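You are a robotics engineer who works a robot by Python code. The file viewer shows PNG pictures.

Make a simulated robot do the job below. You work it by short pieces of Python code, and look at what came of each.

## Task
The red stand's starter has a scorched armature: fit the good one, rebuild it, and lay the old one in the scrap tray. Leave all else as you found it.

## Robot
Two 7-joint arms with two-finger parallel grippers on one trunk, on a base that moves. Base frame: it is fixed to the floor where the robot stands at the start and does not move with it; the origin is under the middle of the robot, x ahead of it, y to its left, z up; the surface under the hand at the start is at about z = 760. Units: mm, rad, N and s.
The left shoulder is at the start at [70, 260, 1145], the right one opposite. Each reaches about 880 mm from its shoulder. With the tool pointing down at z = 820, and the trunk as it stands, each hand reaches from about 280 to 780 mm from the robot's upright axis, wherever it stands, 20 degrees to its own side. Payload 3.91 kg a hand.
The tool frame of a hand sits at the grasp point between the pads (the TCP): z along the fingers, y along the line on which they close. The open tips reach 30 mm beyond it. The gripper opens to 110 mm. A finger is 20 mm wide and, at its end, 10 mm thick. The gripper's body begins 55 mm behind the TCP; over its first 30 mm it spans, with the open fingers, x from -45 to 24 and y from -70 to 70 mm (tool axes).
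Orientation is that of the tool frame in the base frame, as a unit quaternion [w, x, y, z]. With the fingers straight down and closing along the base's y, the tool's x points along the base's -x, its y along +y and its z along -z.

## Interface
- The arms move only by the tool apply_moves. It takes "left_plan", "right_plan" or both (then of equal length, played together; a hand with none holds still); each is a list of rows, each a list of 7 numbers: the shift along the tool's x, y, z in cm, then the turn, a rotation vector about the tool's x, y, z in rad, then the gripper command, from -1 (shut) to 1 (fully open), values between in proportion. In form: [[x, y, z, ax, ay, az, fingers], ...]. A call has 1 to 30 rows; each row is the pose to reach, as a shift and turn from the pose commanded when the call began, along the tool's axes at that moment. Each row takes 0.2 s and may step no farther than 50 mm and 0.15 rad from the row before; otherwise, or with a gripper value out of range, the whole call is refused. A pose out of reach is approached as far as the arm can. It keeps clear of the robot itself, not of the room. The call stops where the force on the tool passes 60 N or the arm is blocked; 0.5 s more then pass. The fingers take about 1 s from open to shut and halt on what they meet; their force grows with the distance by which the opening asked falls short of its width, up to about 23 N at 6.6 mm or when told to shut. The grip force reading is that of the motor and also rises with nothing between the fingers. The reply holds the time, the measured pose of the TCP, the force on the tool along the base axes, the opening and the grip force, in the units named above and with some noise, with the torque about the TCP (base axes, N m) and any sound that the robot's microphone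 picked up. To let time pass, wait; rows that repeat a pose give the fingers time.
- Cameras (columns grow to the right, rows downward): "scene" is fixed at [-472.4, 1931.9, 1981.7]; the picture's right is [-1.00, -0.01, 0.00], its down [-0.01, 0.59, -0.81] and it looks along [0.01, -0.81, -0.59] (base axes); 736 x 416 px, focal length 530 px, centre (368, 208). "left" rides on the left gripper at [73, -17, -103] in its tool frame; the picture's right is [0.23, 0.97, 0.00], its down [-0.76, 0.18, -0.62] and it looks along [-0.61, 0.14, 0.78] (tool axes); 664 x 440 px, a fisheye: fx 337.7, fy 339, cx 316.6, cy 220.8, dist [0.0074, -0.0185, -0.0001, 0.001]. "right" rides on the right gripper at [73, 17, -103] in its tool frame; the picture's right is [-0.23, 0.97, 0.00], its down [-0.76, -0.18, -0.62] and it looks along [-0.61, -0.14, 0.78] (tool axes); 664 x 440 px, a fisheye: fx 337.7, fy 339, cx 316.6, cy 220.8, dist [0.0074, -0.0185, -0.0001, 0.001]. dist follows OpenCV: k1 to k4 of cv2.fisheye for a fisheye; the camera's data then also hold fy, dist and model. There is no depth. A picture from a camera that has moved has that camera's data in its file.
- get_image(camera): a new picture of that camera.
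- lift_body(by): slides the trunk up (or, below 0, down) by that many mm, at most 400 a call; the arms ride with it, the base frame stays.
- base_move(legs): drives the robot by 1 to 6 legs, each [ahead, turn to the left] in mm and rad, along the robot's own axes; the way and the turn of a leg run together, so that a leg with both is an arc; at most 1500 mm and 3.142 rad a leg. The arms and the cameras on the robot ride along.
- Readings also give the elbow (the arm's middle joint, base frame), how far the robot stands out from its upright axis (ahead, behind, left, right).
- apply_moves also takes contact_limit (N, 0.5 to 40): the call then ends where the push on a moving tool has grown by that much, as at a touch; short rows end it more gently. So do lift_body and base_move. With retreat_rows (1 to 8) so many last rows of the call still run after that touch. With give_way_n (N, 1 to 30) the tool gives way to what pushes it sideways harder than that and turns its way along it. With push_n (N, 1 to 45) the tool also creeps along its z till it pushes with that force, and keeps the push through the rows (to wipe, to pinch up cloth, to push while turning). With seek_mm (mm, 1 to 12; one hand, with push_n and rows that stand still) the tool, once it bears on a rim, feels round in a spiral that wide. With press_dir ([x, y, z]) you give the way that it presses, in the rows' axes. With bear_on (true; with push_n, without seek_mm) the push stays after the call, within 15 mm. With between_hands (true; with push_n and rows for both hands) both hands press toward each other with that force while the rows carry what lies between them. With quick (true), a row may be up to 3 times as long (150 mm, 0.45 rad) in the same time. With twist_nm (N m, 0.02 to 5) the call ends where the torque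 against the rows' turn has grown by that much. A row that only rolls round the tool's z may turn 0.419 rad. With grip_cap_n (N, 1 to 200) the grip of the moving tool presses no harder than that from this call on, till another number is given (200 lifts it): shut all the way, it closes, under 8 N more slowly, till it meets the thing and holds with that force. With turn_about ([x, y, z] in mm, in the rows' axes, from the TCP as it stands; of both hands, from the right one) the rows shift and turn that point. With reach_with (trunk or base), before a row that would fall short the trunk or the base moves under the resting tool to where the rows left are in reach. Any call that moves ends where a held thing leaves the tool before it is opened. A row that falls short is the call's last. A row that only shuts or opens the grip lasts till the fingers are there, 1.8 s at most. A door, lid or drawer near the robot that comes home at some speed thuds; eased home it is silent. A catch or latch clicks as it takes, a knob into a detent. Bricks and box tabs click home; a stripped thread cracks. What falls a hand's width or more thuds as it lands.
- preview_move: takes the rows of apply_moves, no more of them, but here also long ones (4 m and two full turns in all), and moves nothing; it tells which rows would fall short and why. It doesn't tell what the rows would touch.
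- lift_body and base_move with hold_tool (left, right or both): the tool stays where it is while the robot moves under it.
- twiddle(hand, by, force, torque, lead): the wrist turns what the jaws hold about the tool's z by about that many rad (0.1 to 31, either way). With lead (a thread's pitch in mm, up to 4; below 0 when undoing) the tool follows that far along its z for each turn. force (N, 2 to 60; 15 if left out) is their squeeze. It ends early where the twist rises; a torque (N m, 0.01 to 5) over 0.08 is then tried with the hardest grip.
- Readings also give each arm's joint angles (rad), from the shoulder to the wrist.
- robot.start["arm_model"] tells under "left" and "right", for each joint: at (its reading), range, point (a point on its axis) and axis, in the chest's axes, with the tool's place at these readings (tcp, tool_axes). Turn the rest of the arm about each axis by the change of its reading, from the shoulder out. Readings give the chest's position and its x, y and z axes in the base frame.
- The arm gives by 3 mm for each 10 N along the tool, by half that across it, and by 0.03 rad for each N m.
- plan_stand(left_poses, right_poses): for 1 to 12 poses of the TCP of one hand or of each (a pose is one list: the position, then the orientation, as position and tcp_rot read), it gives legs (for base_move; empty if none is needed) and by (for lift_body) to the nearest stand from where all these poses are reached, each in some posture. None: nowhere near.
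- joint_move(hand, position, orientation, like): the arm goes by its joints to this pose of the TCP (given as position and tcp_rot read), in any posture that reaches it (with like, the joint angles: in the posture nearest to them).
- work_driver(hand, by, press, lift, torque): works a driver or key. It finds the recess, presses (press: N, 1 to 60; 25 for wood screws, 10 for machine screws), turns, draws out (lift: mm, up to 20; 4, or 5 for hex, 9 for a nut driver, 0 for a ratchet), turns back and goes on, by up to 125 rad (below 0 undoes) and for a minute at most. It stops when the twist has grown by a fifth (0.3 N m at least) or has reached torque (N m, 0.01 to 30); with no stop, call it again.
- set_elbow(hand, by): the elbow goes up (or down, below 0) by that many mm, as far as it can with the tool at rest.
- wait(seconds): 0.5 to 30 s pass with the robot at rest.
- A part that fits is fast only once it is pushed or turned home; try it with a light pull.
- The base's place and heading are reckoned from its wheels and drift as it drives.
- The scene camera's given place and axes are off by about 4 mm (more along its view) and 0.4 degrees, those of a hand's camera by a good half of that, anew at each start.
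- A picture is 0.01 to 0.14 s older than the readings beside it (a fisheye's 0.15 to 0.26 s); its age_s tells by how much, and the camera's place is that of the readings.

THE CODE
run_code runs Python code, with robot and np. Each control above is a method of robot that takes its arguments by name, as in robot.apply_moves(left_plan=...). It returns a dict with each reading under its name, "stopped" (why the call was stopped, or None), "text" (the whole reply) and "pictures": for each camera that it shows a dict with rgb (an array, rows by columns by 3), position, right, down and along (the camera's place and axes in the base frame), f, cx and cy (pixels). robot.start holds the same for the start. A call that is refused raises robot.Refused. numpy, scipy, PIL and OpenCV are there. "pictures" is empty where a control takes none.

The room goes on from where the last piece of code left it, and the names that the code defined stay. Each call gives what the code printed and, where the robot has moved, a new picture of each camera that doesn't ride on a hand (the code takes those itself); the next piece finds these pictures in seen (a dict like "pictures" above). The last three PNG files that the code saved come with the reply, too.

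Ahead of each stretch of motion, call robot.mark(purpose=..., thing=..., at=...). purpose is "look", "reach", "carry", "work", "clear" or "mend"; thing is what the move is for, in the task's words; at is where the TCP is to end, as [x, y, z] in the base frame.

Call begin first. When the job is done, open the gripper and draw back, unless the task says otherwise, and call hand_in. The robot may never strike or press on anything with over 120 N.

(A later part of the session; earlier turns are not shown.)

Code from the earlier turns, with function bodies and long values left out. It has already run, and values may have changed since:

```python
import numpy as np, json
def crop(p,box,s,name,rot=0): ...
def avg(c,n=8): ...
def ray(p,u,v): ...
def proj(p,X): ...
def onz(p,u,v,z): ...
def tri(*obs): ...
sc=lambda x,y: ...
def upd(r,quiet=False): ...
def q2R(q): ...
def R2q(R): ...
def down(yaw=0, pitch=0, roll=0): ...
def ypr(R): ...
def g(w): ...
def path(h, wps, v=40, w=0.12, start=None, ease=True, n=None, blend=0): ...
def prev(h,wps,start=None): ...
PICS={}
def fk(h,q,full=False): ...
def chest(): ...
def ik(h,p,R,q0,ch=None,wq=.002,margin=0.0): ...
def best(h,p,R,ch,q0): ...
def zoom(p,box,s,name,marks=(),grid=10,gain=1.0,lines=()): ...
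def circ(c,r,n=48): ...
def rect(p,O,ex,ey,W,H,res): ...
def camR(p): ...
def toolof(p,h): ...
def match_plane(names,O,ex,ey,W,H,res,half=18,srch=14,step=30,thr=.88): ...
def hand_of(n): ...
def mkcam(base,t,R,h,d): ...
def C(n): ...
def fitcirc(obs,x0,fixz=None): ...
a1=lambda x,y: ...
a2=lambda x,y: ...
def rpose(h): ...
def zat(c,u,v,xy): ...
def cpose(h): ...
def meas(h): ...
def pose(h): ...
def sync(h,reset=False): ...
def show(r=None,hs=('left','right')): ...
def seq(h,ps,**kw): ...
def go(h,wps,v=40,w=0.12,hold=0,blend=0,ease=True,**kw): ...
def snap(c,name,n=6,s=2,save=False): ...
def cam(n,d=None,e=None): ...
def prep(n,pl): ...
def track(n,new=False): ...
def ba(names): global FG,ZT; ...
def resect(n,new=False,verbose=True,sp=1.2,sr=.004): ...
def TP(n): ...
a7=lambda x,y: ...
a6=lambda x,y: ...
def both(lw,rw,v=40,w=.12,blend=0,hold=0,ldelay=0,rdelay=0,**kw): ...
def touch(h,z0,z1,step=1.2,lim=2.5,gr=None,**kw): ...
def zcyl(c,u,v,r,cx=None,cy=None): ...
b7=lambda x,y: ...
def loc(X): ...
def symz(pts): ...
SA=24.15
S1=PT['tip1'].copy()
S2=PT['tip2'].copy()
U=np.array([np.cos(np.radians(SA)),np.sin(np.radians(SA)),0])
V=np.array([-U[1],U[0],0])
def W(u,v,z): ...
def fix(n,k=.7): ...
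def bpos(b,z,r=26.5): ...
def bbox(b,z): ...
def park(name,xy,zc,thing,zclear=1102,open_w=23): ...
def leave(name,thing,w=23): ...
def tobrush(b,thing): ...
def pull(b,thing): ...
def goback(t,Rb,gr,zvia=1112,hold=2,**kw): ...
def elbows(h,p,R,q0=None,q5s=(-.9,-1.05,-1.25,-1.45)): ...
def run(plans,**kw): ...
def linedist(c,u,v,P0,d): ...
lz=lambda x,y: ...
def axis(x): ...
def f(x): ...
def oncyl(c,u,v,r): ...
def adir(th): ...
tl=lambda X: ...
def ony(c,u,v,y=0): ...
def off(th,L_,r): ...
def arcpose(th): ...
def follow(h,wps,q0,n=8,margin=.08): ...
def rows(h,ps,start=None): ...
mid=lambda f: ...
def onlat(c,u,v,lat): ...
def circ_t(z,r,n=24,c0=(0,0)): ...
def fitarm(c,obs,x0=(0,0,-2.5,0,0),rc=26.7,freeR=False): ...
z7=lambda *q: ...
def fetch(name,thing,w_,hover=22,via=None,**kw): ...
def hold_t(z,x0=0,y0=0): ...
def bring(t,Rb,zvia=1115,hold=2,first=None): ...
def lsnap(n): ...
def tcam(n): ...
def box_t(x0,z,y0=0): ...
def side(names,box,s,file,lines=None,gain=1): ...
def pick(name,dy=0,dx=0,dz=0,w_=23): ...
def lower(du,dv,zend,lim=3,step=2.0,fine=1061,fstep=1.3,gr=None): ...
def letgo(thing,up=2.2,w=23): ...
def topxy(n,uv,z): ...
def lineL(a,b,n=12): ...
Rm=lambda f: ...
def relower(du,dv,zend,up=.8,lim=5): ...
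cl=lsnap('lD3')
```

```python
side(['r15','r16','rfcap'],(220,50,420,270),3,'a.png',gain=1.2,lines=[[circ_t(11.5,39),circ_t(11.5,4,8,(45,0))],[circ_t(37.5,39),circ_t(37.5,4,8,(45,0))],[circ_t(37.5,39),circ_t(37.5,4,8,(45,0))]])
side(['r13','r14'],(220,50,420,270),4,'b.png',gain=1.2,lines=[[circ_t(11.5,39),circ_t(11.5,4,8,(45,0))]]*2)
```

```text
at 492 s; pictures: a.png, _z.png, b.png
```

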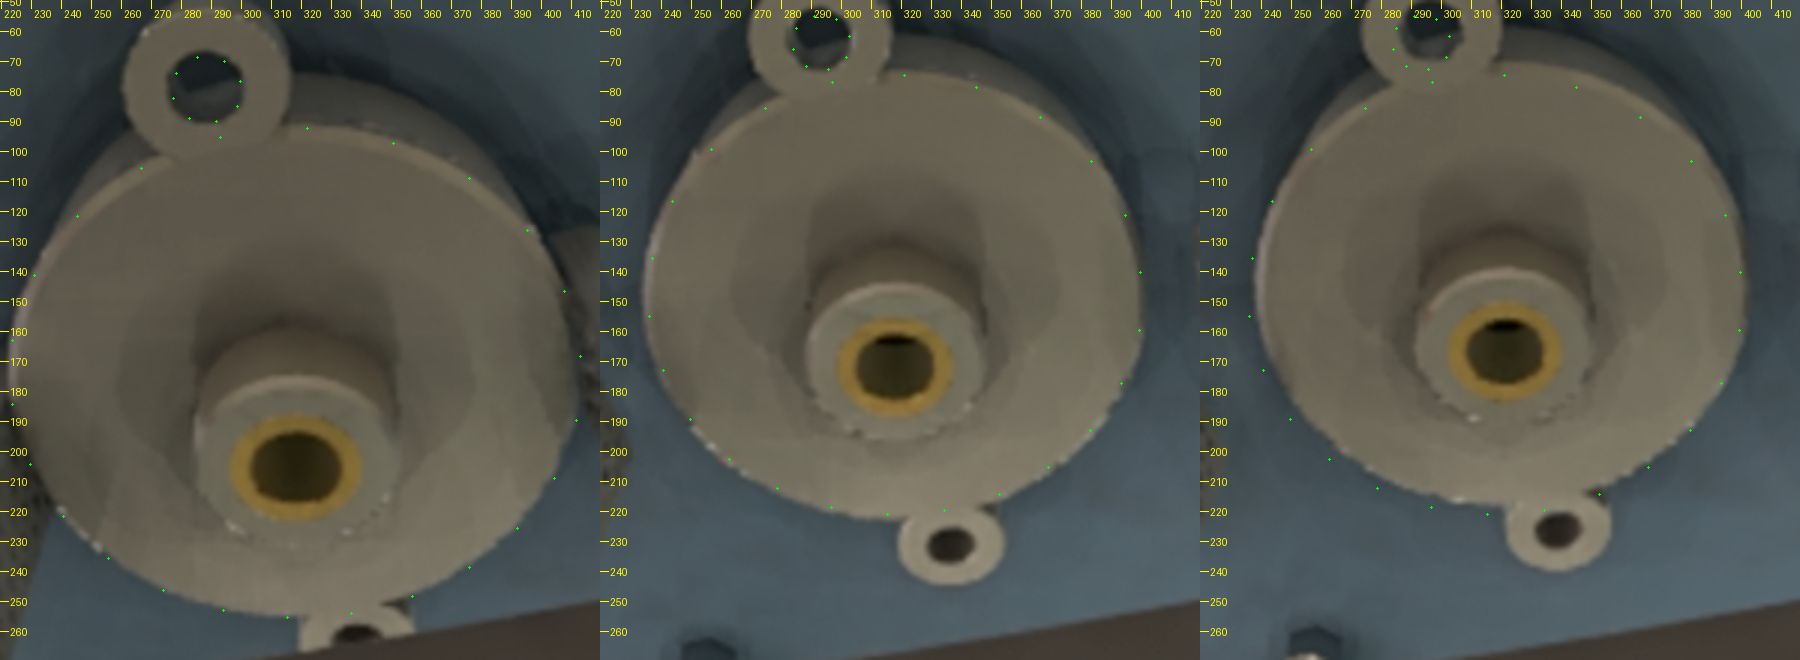

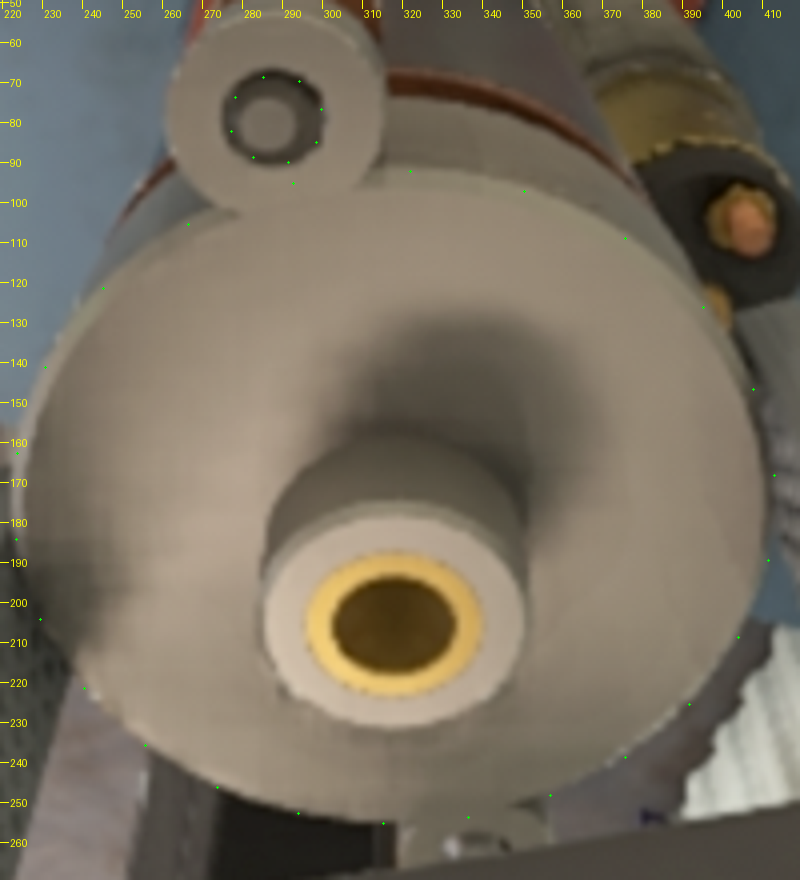

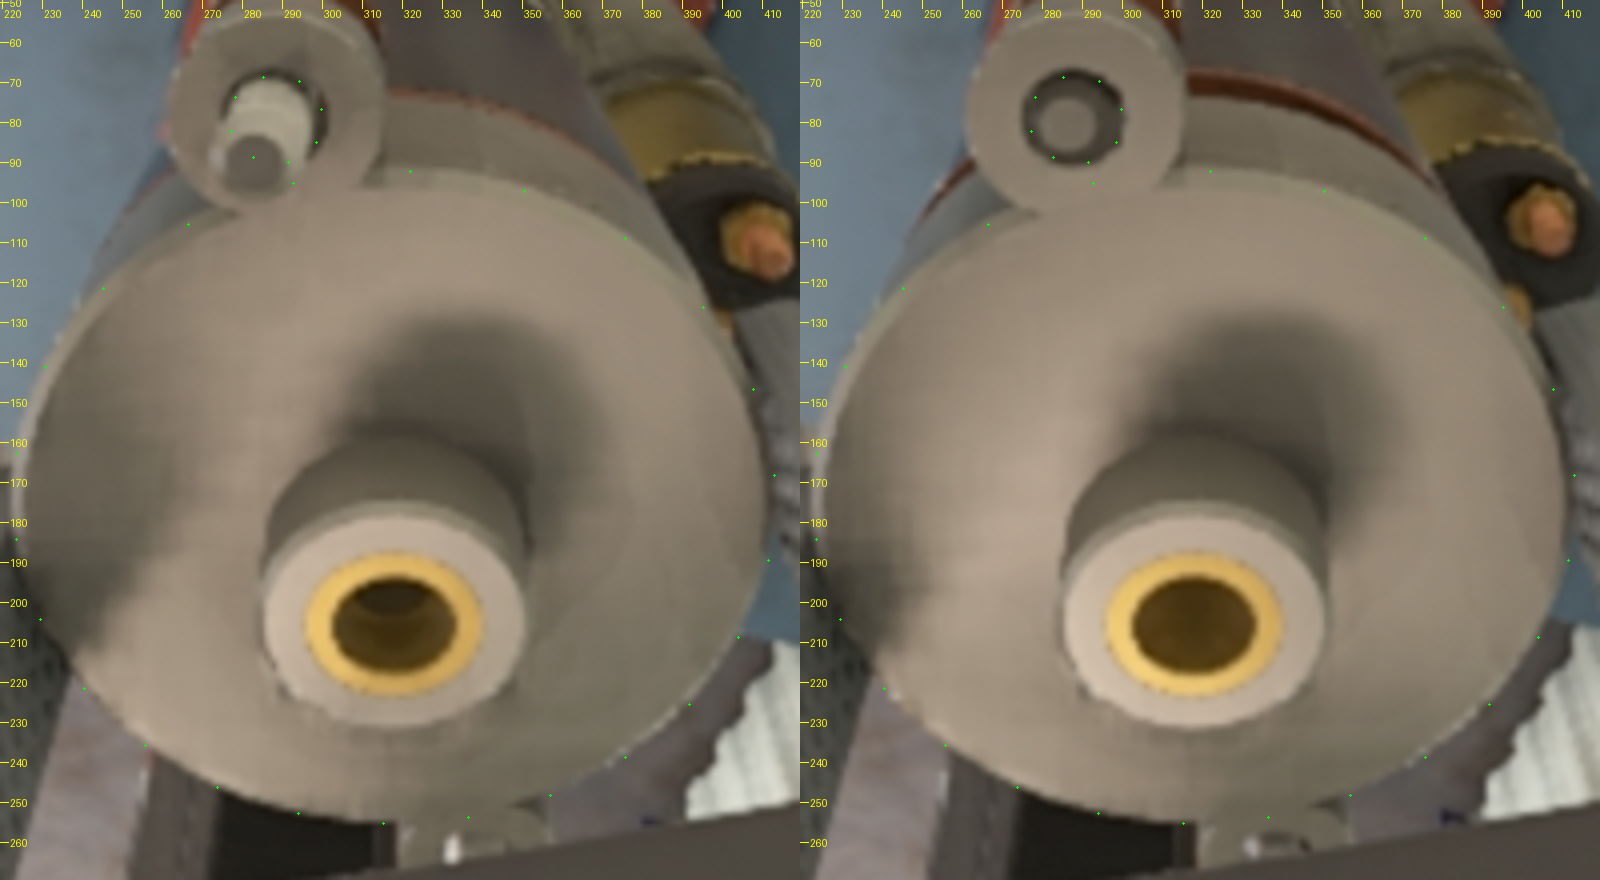

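```python
a=topxy('r15',[(318.5,205.2)],-2.4); b_=topxy('r15',[(288,78.6)],11.6)
m=topxy('rfcap',[(321.7,166.5)],23.7); e=topxy('rfcap',[(296.8,60.5),(339.3,226.3)],37.7)
d=(m-a); print(d)
p,R=pose('right'); t=p+R.apply([d[0],d[1],0]); t[2]=795.9
r=seq('right',[((t[0],t[1],z),R,g(w)) for z,w in zip(np.linspace(p[2],t[2],6)[1:],(94,92,90,88,88))],contact_limit=5,adapt=False,quiet=True)
print(r['stopped'])
if not r['stopped']:
    p,R=pose('right'); r=seq('right',[(p,R,-1)]*2,adapt=False,quiet=True); show(r,('right',))
snap('right','rkcap')
side(['r15','rkcap'],(220,50,420,270),4,'b.png',gain=1.4,lines=[[circ_t(11.5,39),circ_t(11.5,4,8,(45,0))]]*2)
```

```text
[[0.59, 0.21]] mean [0.59 0.21]
[[45.35, -0.1]] mean [45.35 -0.1 ]
[[1.77, 2.01]] mean [1.77 2.01]
[[46.0, 1.74], [-44.25, 1.66]] mean [0.87 1.7 ]
[1.18 1.8 ]
None
t 495.1 stopped: None
r cmd [ 471.51 -175.98  795.9 ] [-155.78    0.02   -0.  ] meas [ 471.57 -175.51  795.3 ] [-155.68    0.1    -0.01] F [-0.39, 0.08, 0.35] T [0.0, 0.09, 0.03] w 77.5 gf 23.3 q [1.48, 0.332, -2.183, 1.696, -0.942, -0.159, -0.654]
  | right joints allow a turn about the tool's z of: [3.84, -2.443]
  | stops so far: 1
at 495 s; pictures: scene, _z.png, b.png
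```

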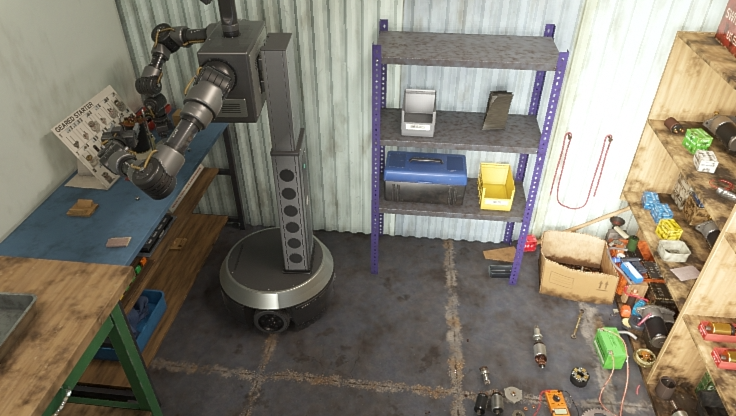

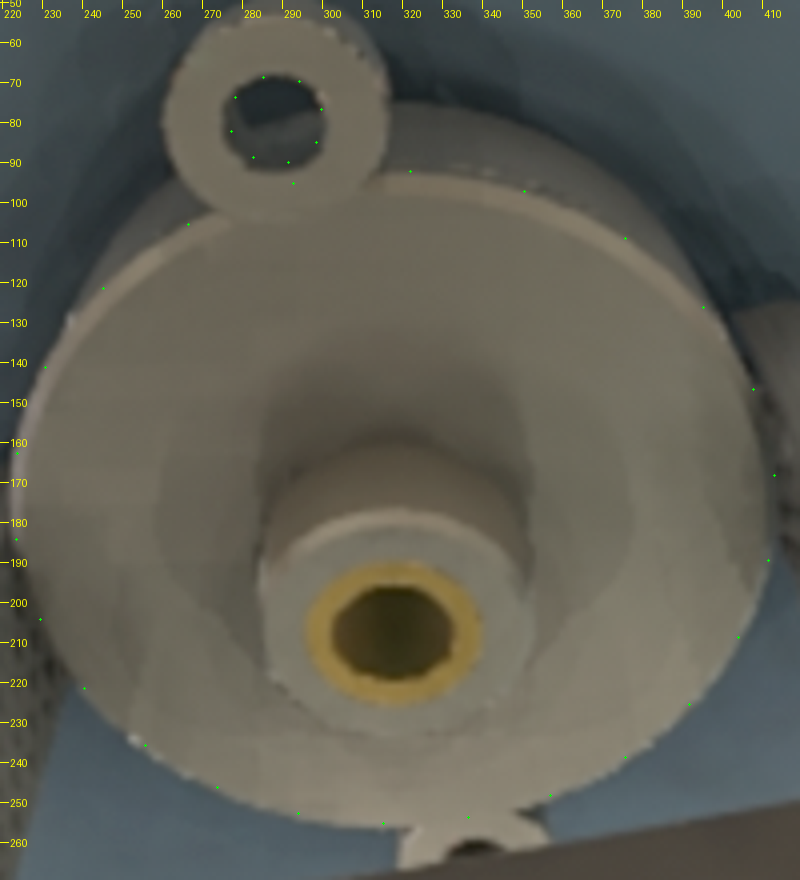

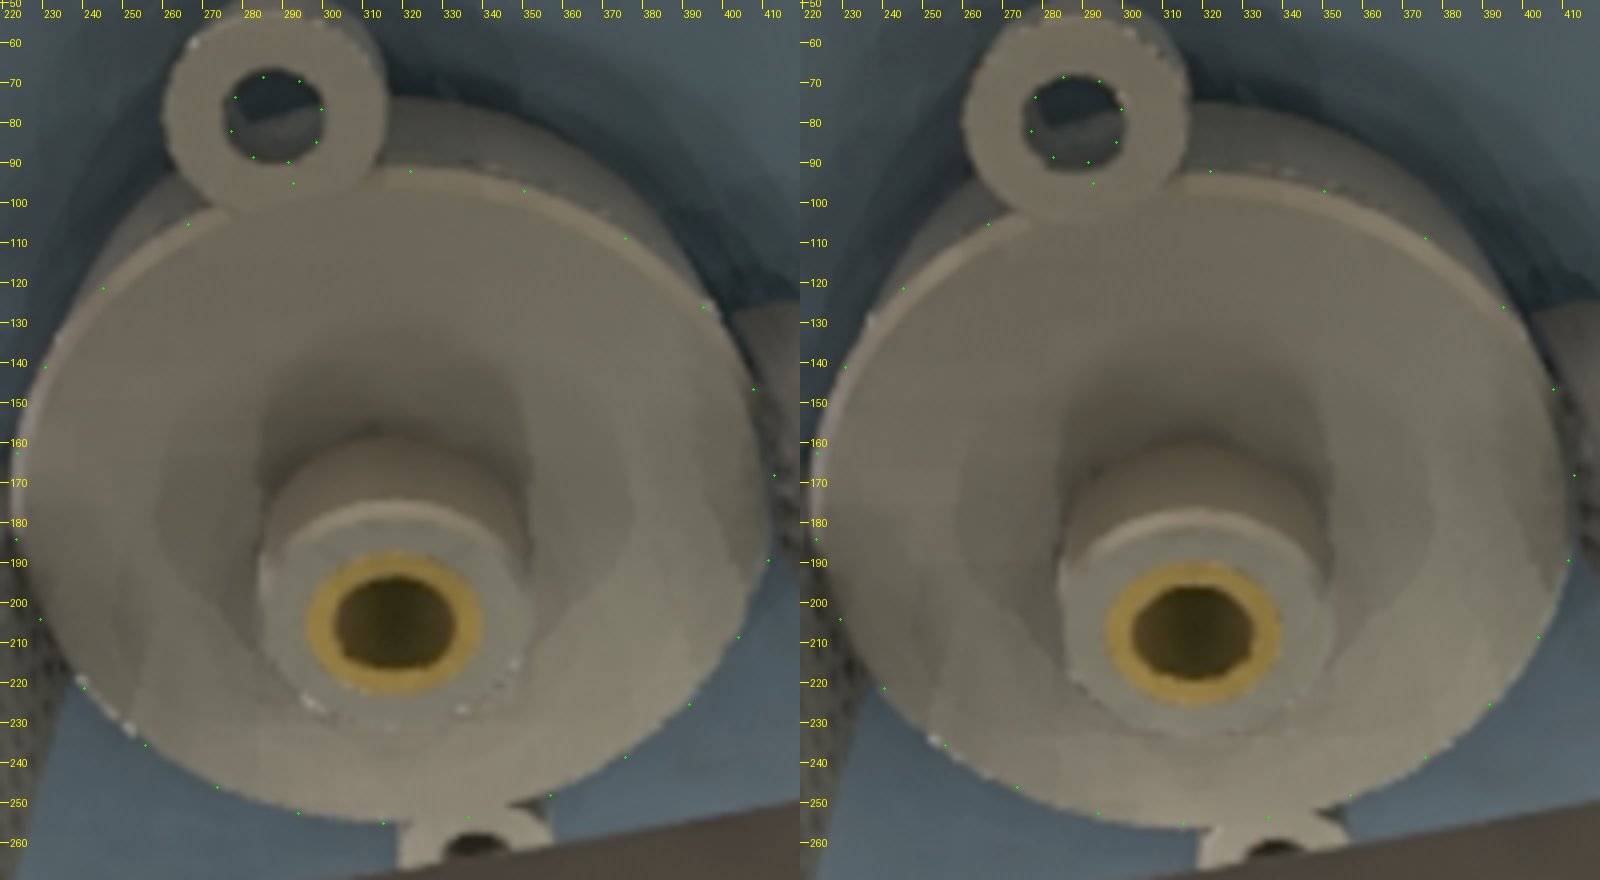

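```python
Rb=down(SA+180); tc=np.array([481.7,46.3,1078.5])
robot.mark(purpose='carry',thing='end cap, onto the starter',at=[481.7,46.3,1047])
p,R=pose('right')
wp=[(p+[0,0,45],R),((p[0],-170,915),Rb),((473,-155,1068),Rb),((480,tc[1]-70,1128),Rb),((tc[0],tc[1],1122),Rb),((tc[0],tc[1],1095),Rb),(tc,Rb)]
ps=path('right',wp[:-1],blend=.45); ps+=[(tc+[0,0,z],Rb,-1) for z in(10,4,0,0,0)]
r=run({'right':ps})
snap('right','rE1'); c=resect('rE1'); print(loc(TP('rE1')[0]),'ref',loc(TP('r13')[0]),loc(TP('r14')[0]))
side(['r14','rE1'],(240,40,340,120),8,'a.png',gain=1.3)
cl=lsnap('lE1'); zoom(cl,(240,20,410,160),7,'b.png',gain=1.2,lines=[lineL(S1,S1+[0,0,18],7),lineL(S2,S2+[0,0,18],7)])
```

```text
t 499.2 stopped: None
r cmd [ 482.33   46.28 1078.87] [-155.86    0.     -0.03] meas [ 483.58   46.23 1079.6 ] [-155.87    0.     -0.08] F [-0.13, -0.07, -1.37] T [-0.01, 0.01, 0.0] w 77.5 gf 22.7 q [2.035, -0.14, -1.925, 1.541, -1.159, 0.471, -0.297]
  | right joints allow a turn about the tool's z of: [3.316, -2.967]
  | stops so far: 1
rE1 marks {'sheet': 16, 'table': 53} rms 0.34 tcp [ 484.31   46.27 1079.31] [-155.86   -0.04   -0.13] sd [0.42 0.32 0.17] minus cmd [ 1.99 -0.01  0.44]
[   2.25   -1.98 1079.31] ref [  -0.49   -1.01 1047.66] [  -0.29   -0.67 1060.92]
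at 499 s; pictures: scene, _z.png, a.png, b.png
```

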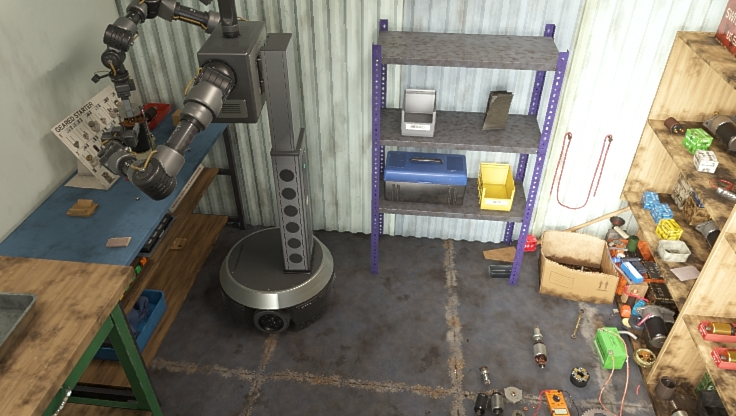

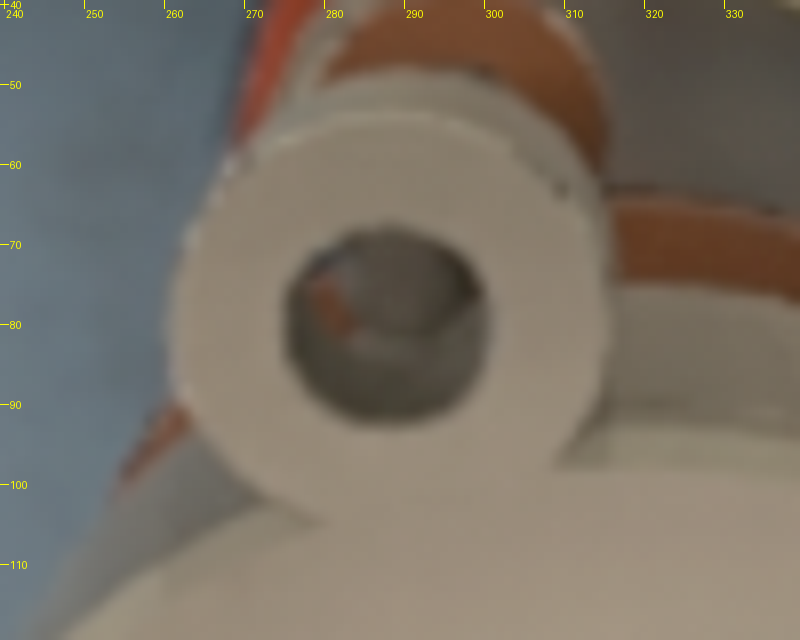

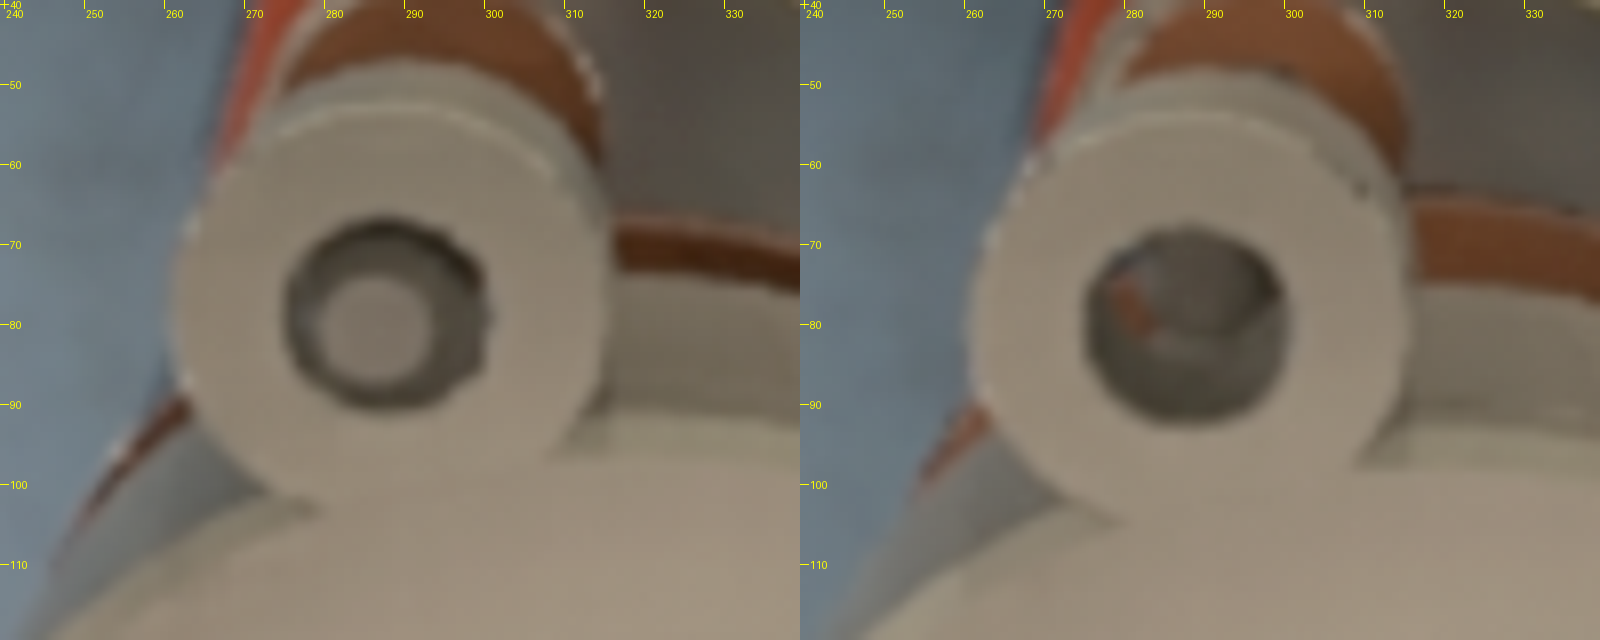

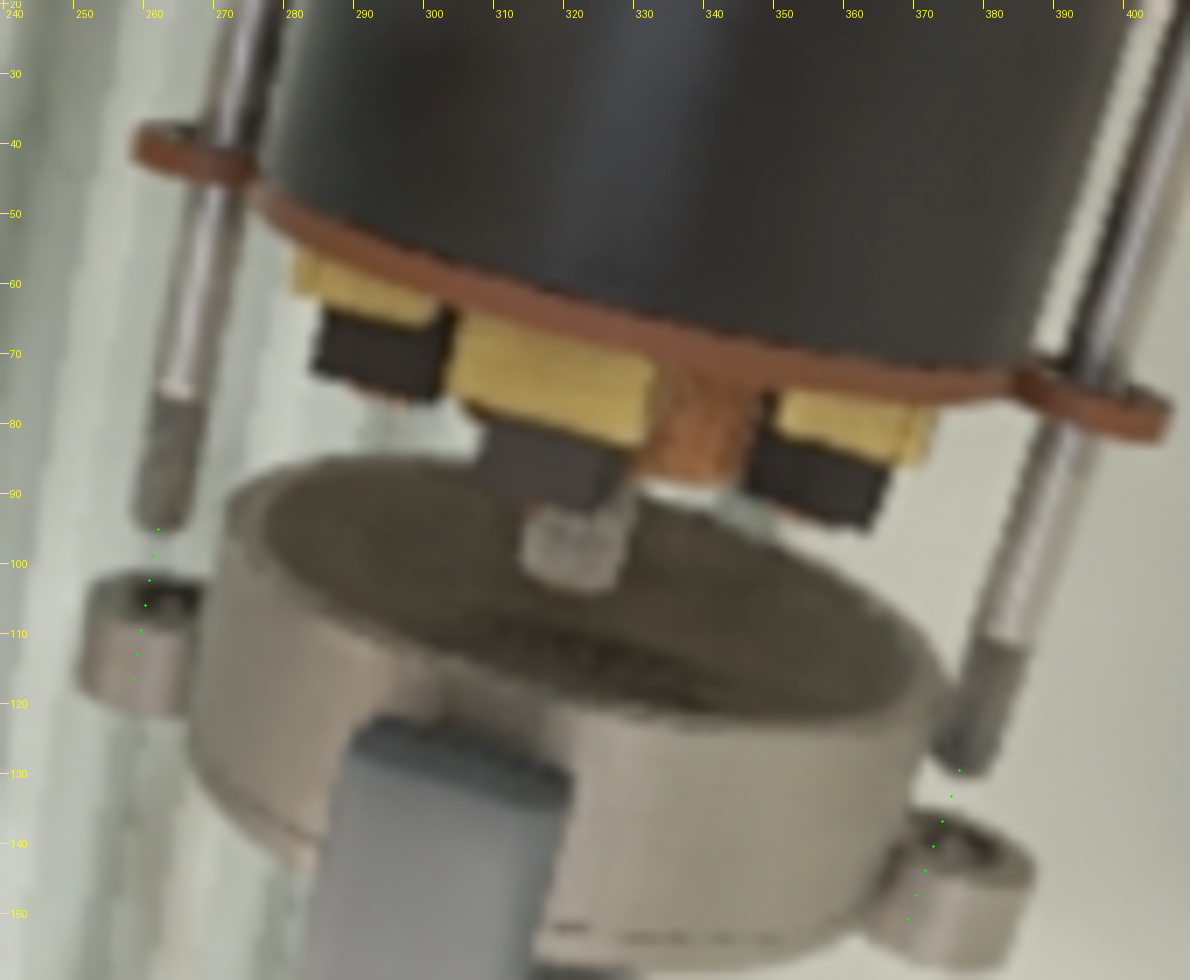

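```python
p,R=pose('right'); t=p-2.4*np.r_[U[:2],0]+0.95*np.r_[V[:2],0]
zs=[p[2]-.5,p[2]-1.5]+list(np.arange(p[2]-3,1066,-1.5))+list(np.arange(1064.5,1050,-2.2))+[1049.3,1048,1046.7,1045.4,1044,1044]
r=seq('right',[((t[0],t[1],z),R,None) for z in zs],contact_limit=4,adapt=False,quiet=True); show(r,('right',)); print(np.round(zs,1))
snap('right','rE2'); c=resect('rE2'); print(loc(TP('rE2')[0]),'ref',loc(TP('r13')[0]),loc(TP('r14')[0]))
side(['r13','rE2'],(240,40,340,120),8,'a.png',gain=1.3)
cl=lsnap('lE2'); zoom(cl,(240,20,410,160),7,'b.png',gain=1.2,lines=[lineL(S1,S1+[0,0,18],7),lineL(S2,S2+[0,0,18],7)])
```

```text
t 502.2 stopped: stopped in row 13 (right hand): the force on the tool changed by as much as was asked; the commanded pose now lies on the row's line, as far along as the tool got
r cmd [ 480.47   46.66 1060.81] [-155.68    0.12   -0.02] meas [ 480.47   46.66 1060.81] [-155.68    0.12   -0.02] F [2.7, 0.2, -2.3] T [0.04, -0.06, 0.05] w 77.5 gf 22.5 q [2.0, -0.14, -1.932, 1.562, -1.148, 0.429, -0.279]
  | right joints allow a turn about the tool's z of: [3.316, -2.967]
  | stops so far: 1
  | stopped in row 13 (right hand): the force on the tool changed by as much as was asked; the commanded pose now lies on the row's line, as far along as the tool got
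[1078.4 1077.4 1075.9 1074.4 1072.9 1071.4 1069.9 1068.4 1066.9 1064.5 1062.3 1060.1 1057.9 1055.7 1053.5 1051.3 1049.3 1048.  1046.7 1045.4 1044.  1044. ]
rE2 marks {'sheet': 15, 'table': 52} rms 0.33 tcp [ 480.81   46.19 1059.9 ] [-155.78    0.03   -0.14] sd [0.39 0.32 0.16] minus cmd [ 0.33 -0.47 -0.91]
[  -0.98   -0.61 1059.9 ] ref [  -0.49   -1.01 1047.66] [  -0.29   -0.67 1060.92]
at 502 s; pictures: scene, _z.png, a.png, b.png
```

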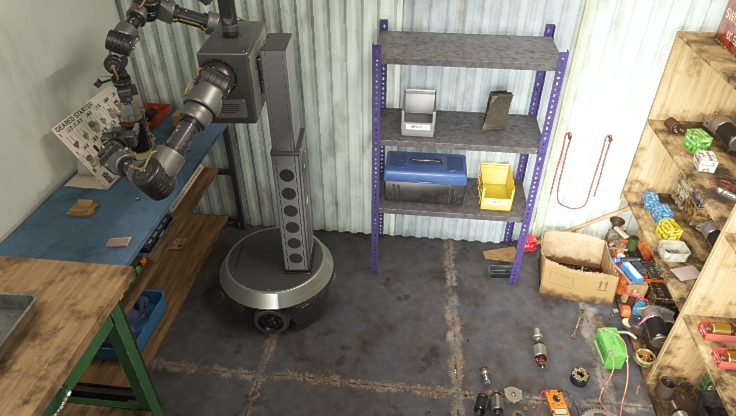

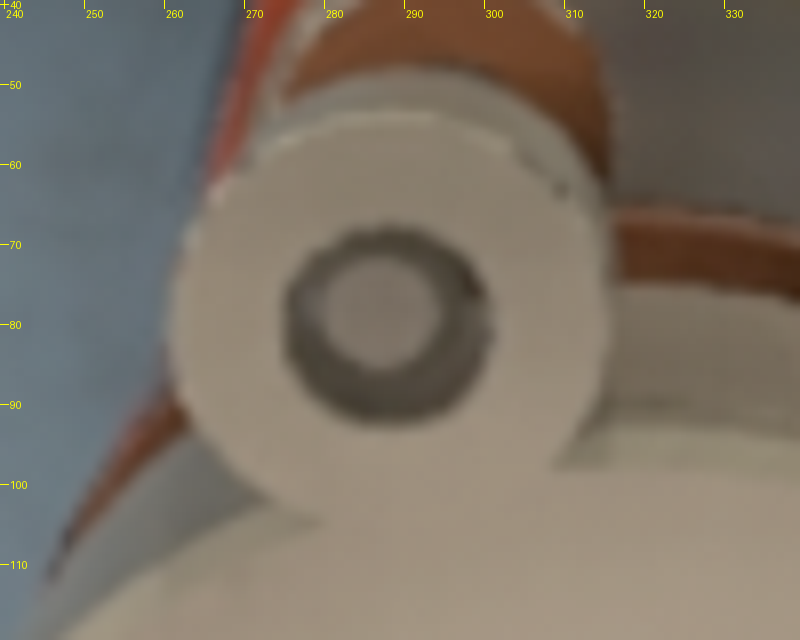

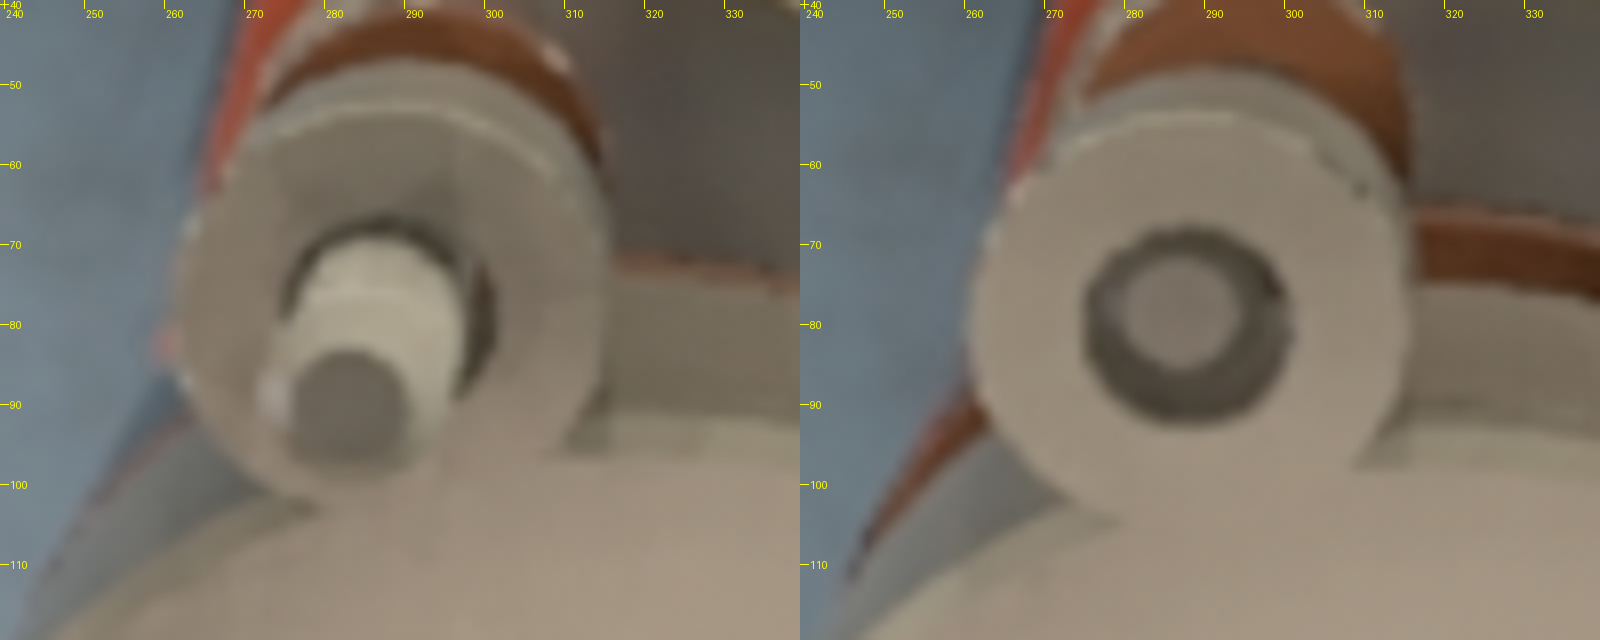

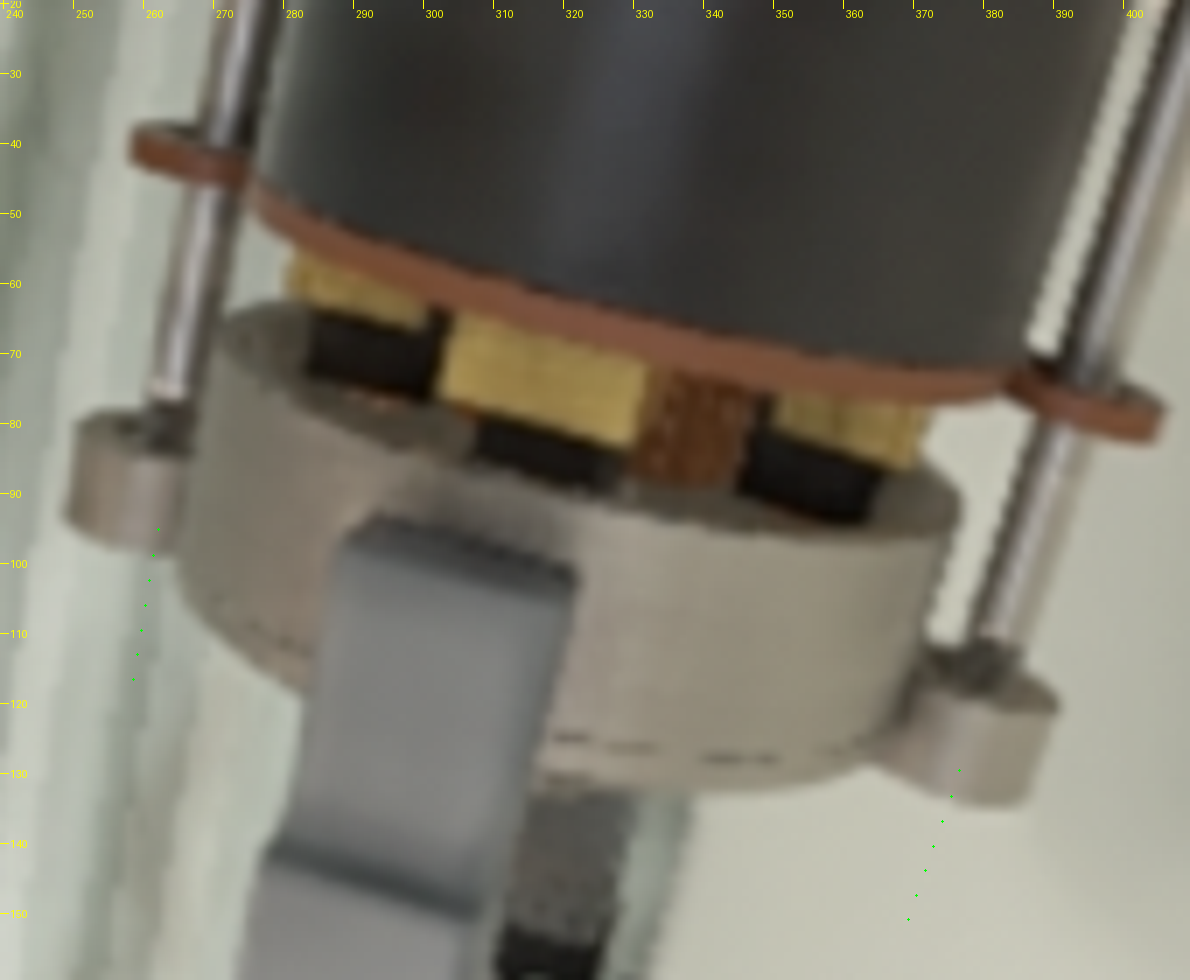

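```python
p,R=pose('right'); t=p+0.9*np.r_[U[:2],0]-0.2*np.r_[V[:2],0]
zs=[p[2]-.5]+list(np.arange(p[2]-2,1049,-2))+[1048,1046.7,1045.4,1044,1043,1043]
r=seq('right',[((t[0],t[1],z),R,None) for z in zs],contact_limit=8,adapt=False,quiet=True); show(r,('right',)); print(np.round(zs,1))
snap('right','rE3'); c=resect('rE3'); print(loc(TP('rE3')[0]),'ref',loc(TP('r13')[0]),loc(TP('r14')[0]))
side(['r13','rE3'],(220,40,420,270),4,'a.png',gain=1.3)
cl=lsnap('lE3'); zoom(cl,(240,20,410,160),7,'b.png',gain=1.2,lines=[lineL(S1,S1+[0,0,18],7),lineL(S2,S2+[0,0,18],7)])
```

```text
t 504.9 stopped: None
r cmd [ 481.38   46.85 1043.  ] [-155.68    0.12   -0.02] meas [ 481.73   47.19 1046.97] [-155.68   -0.01   -0.02] F [1.4, -0.6, 6.0] T [-0.06, 0.04, 0.03] w 77.5 gf 22.8 q [1.972, -0.145, -1.948, 1.555, -1.14, 0.403, -0.281]
  | right joints allow a turn about the tool's z of: [3.316, -2.967]
  | stops so far: 1
[1060.3 1058.8 1056.8 1054.8 1052.8 1050.8 1048.  1046.7 1045.4 1044.  1043.  1043. ]
rE3 marks {'sheet': 14, 'table': 51} rms 0.37 tcp [ 482.07   46.   1046.37] [-155.82   -0.02   -0.11] sd [0.39 0.32 0.15] minus cmd [ 0.69 -0.84  3.37]
[   0.09   -1.3  1046.37] ref [  -0.49   -1.01 1047.66] [  -0.29   -0.67 1060.92]
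at 505 s; pictures: scene, _z.png, a.png, b.png
```

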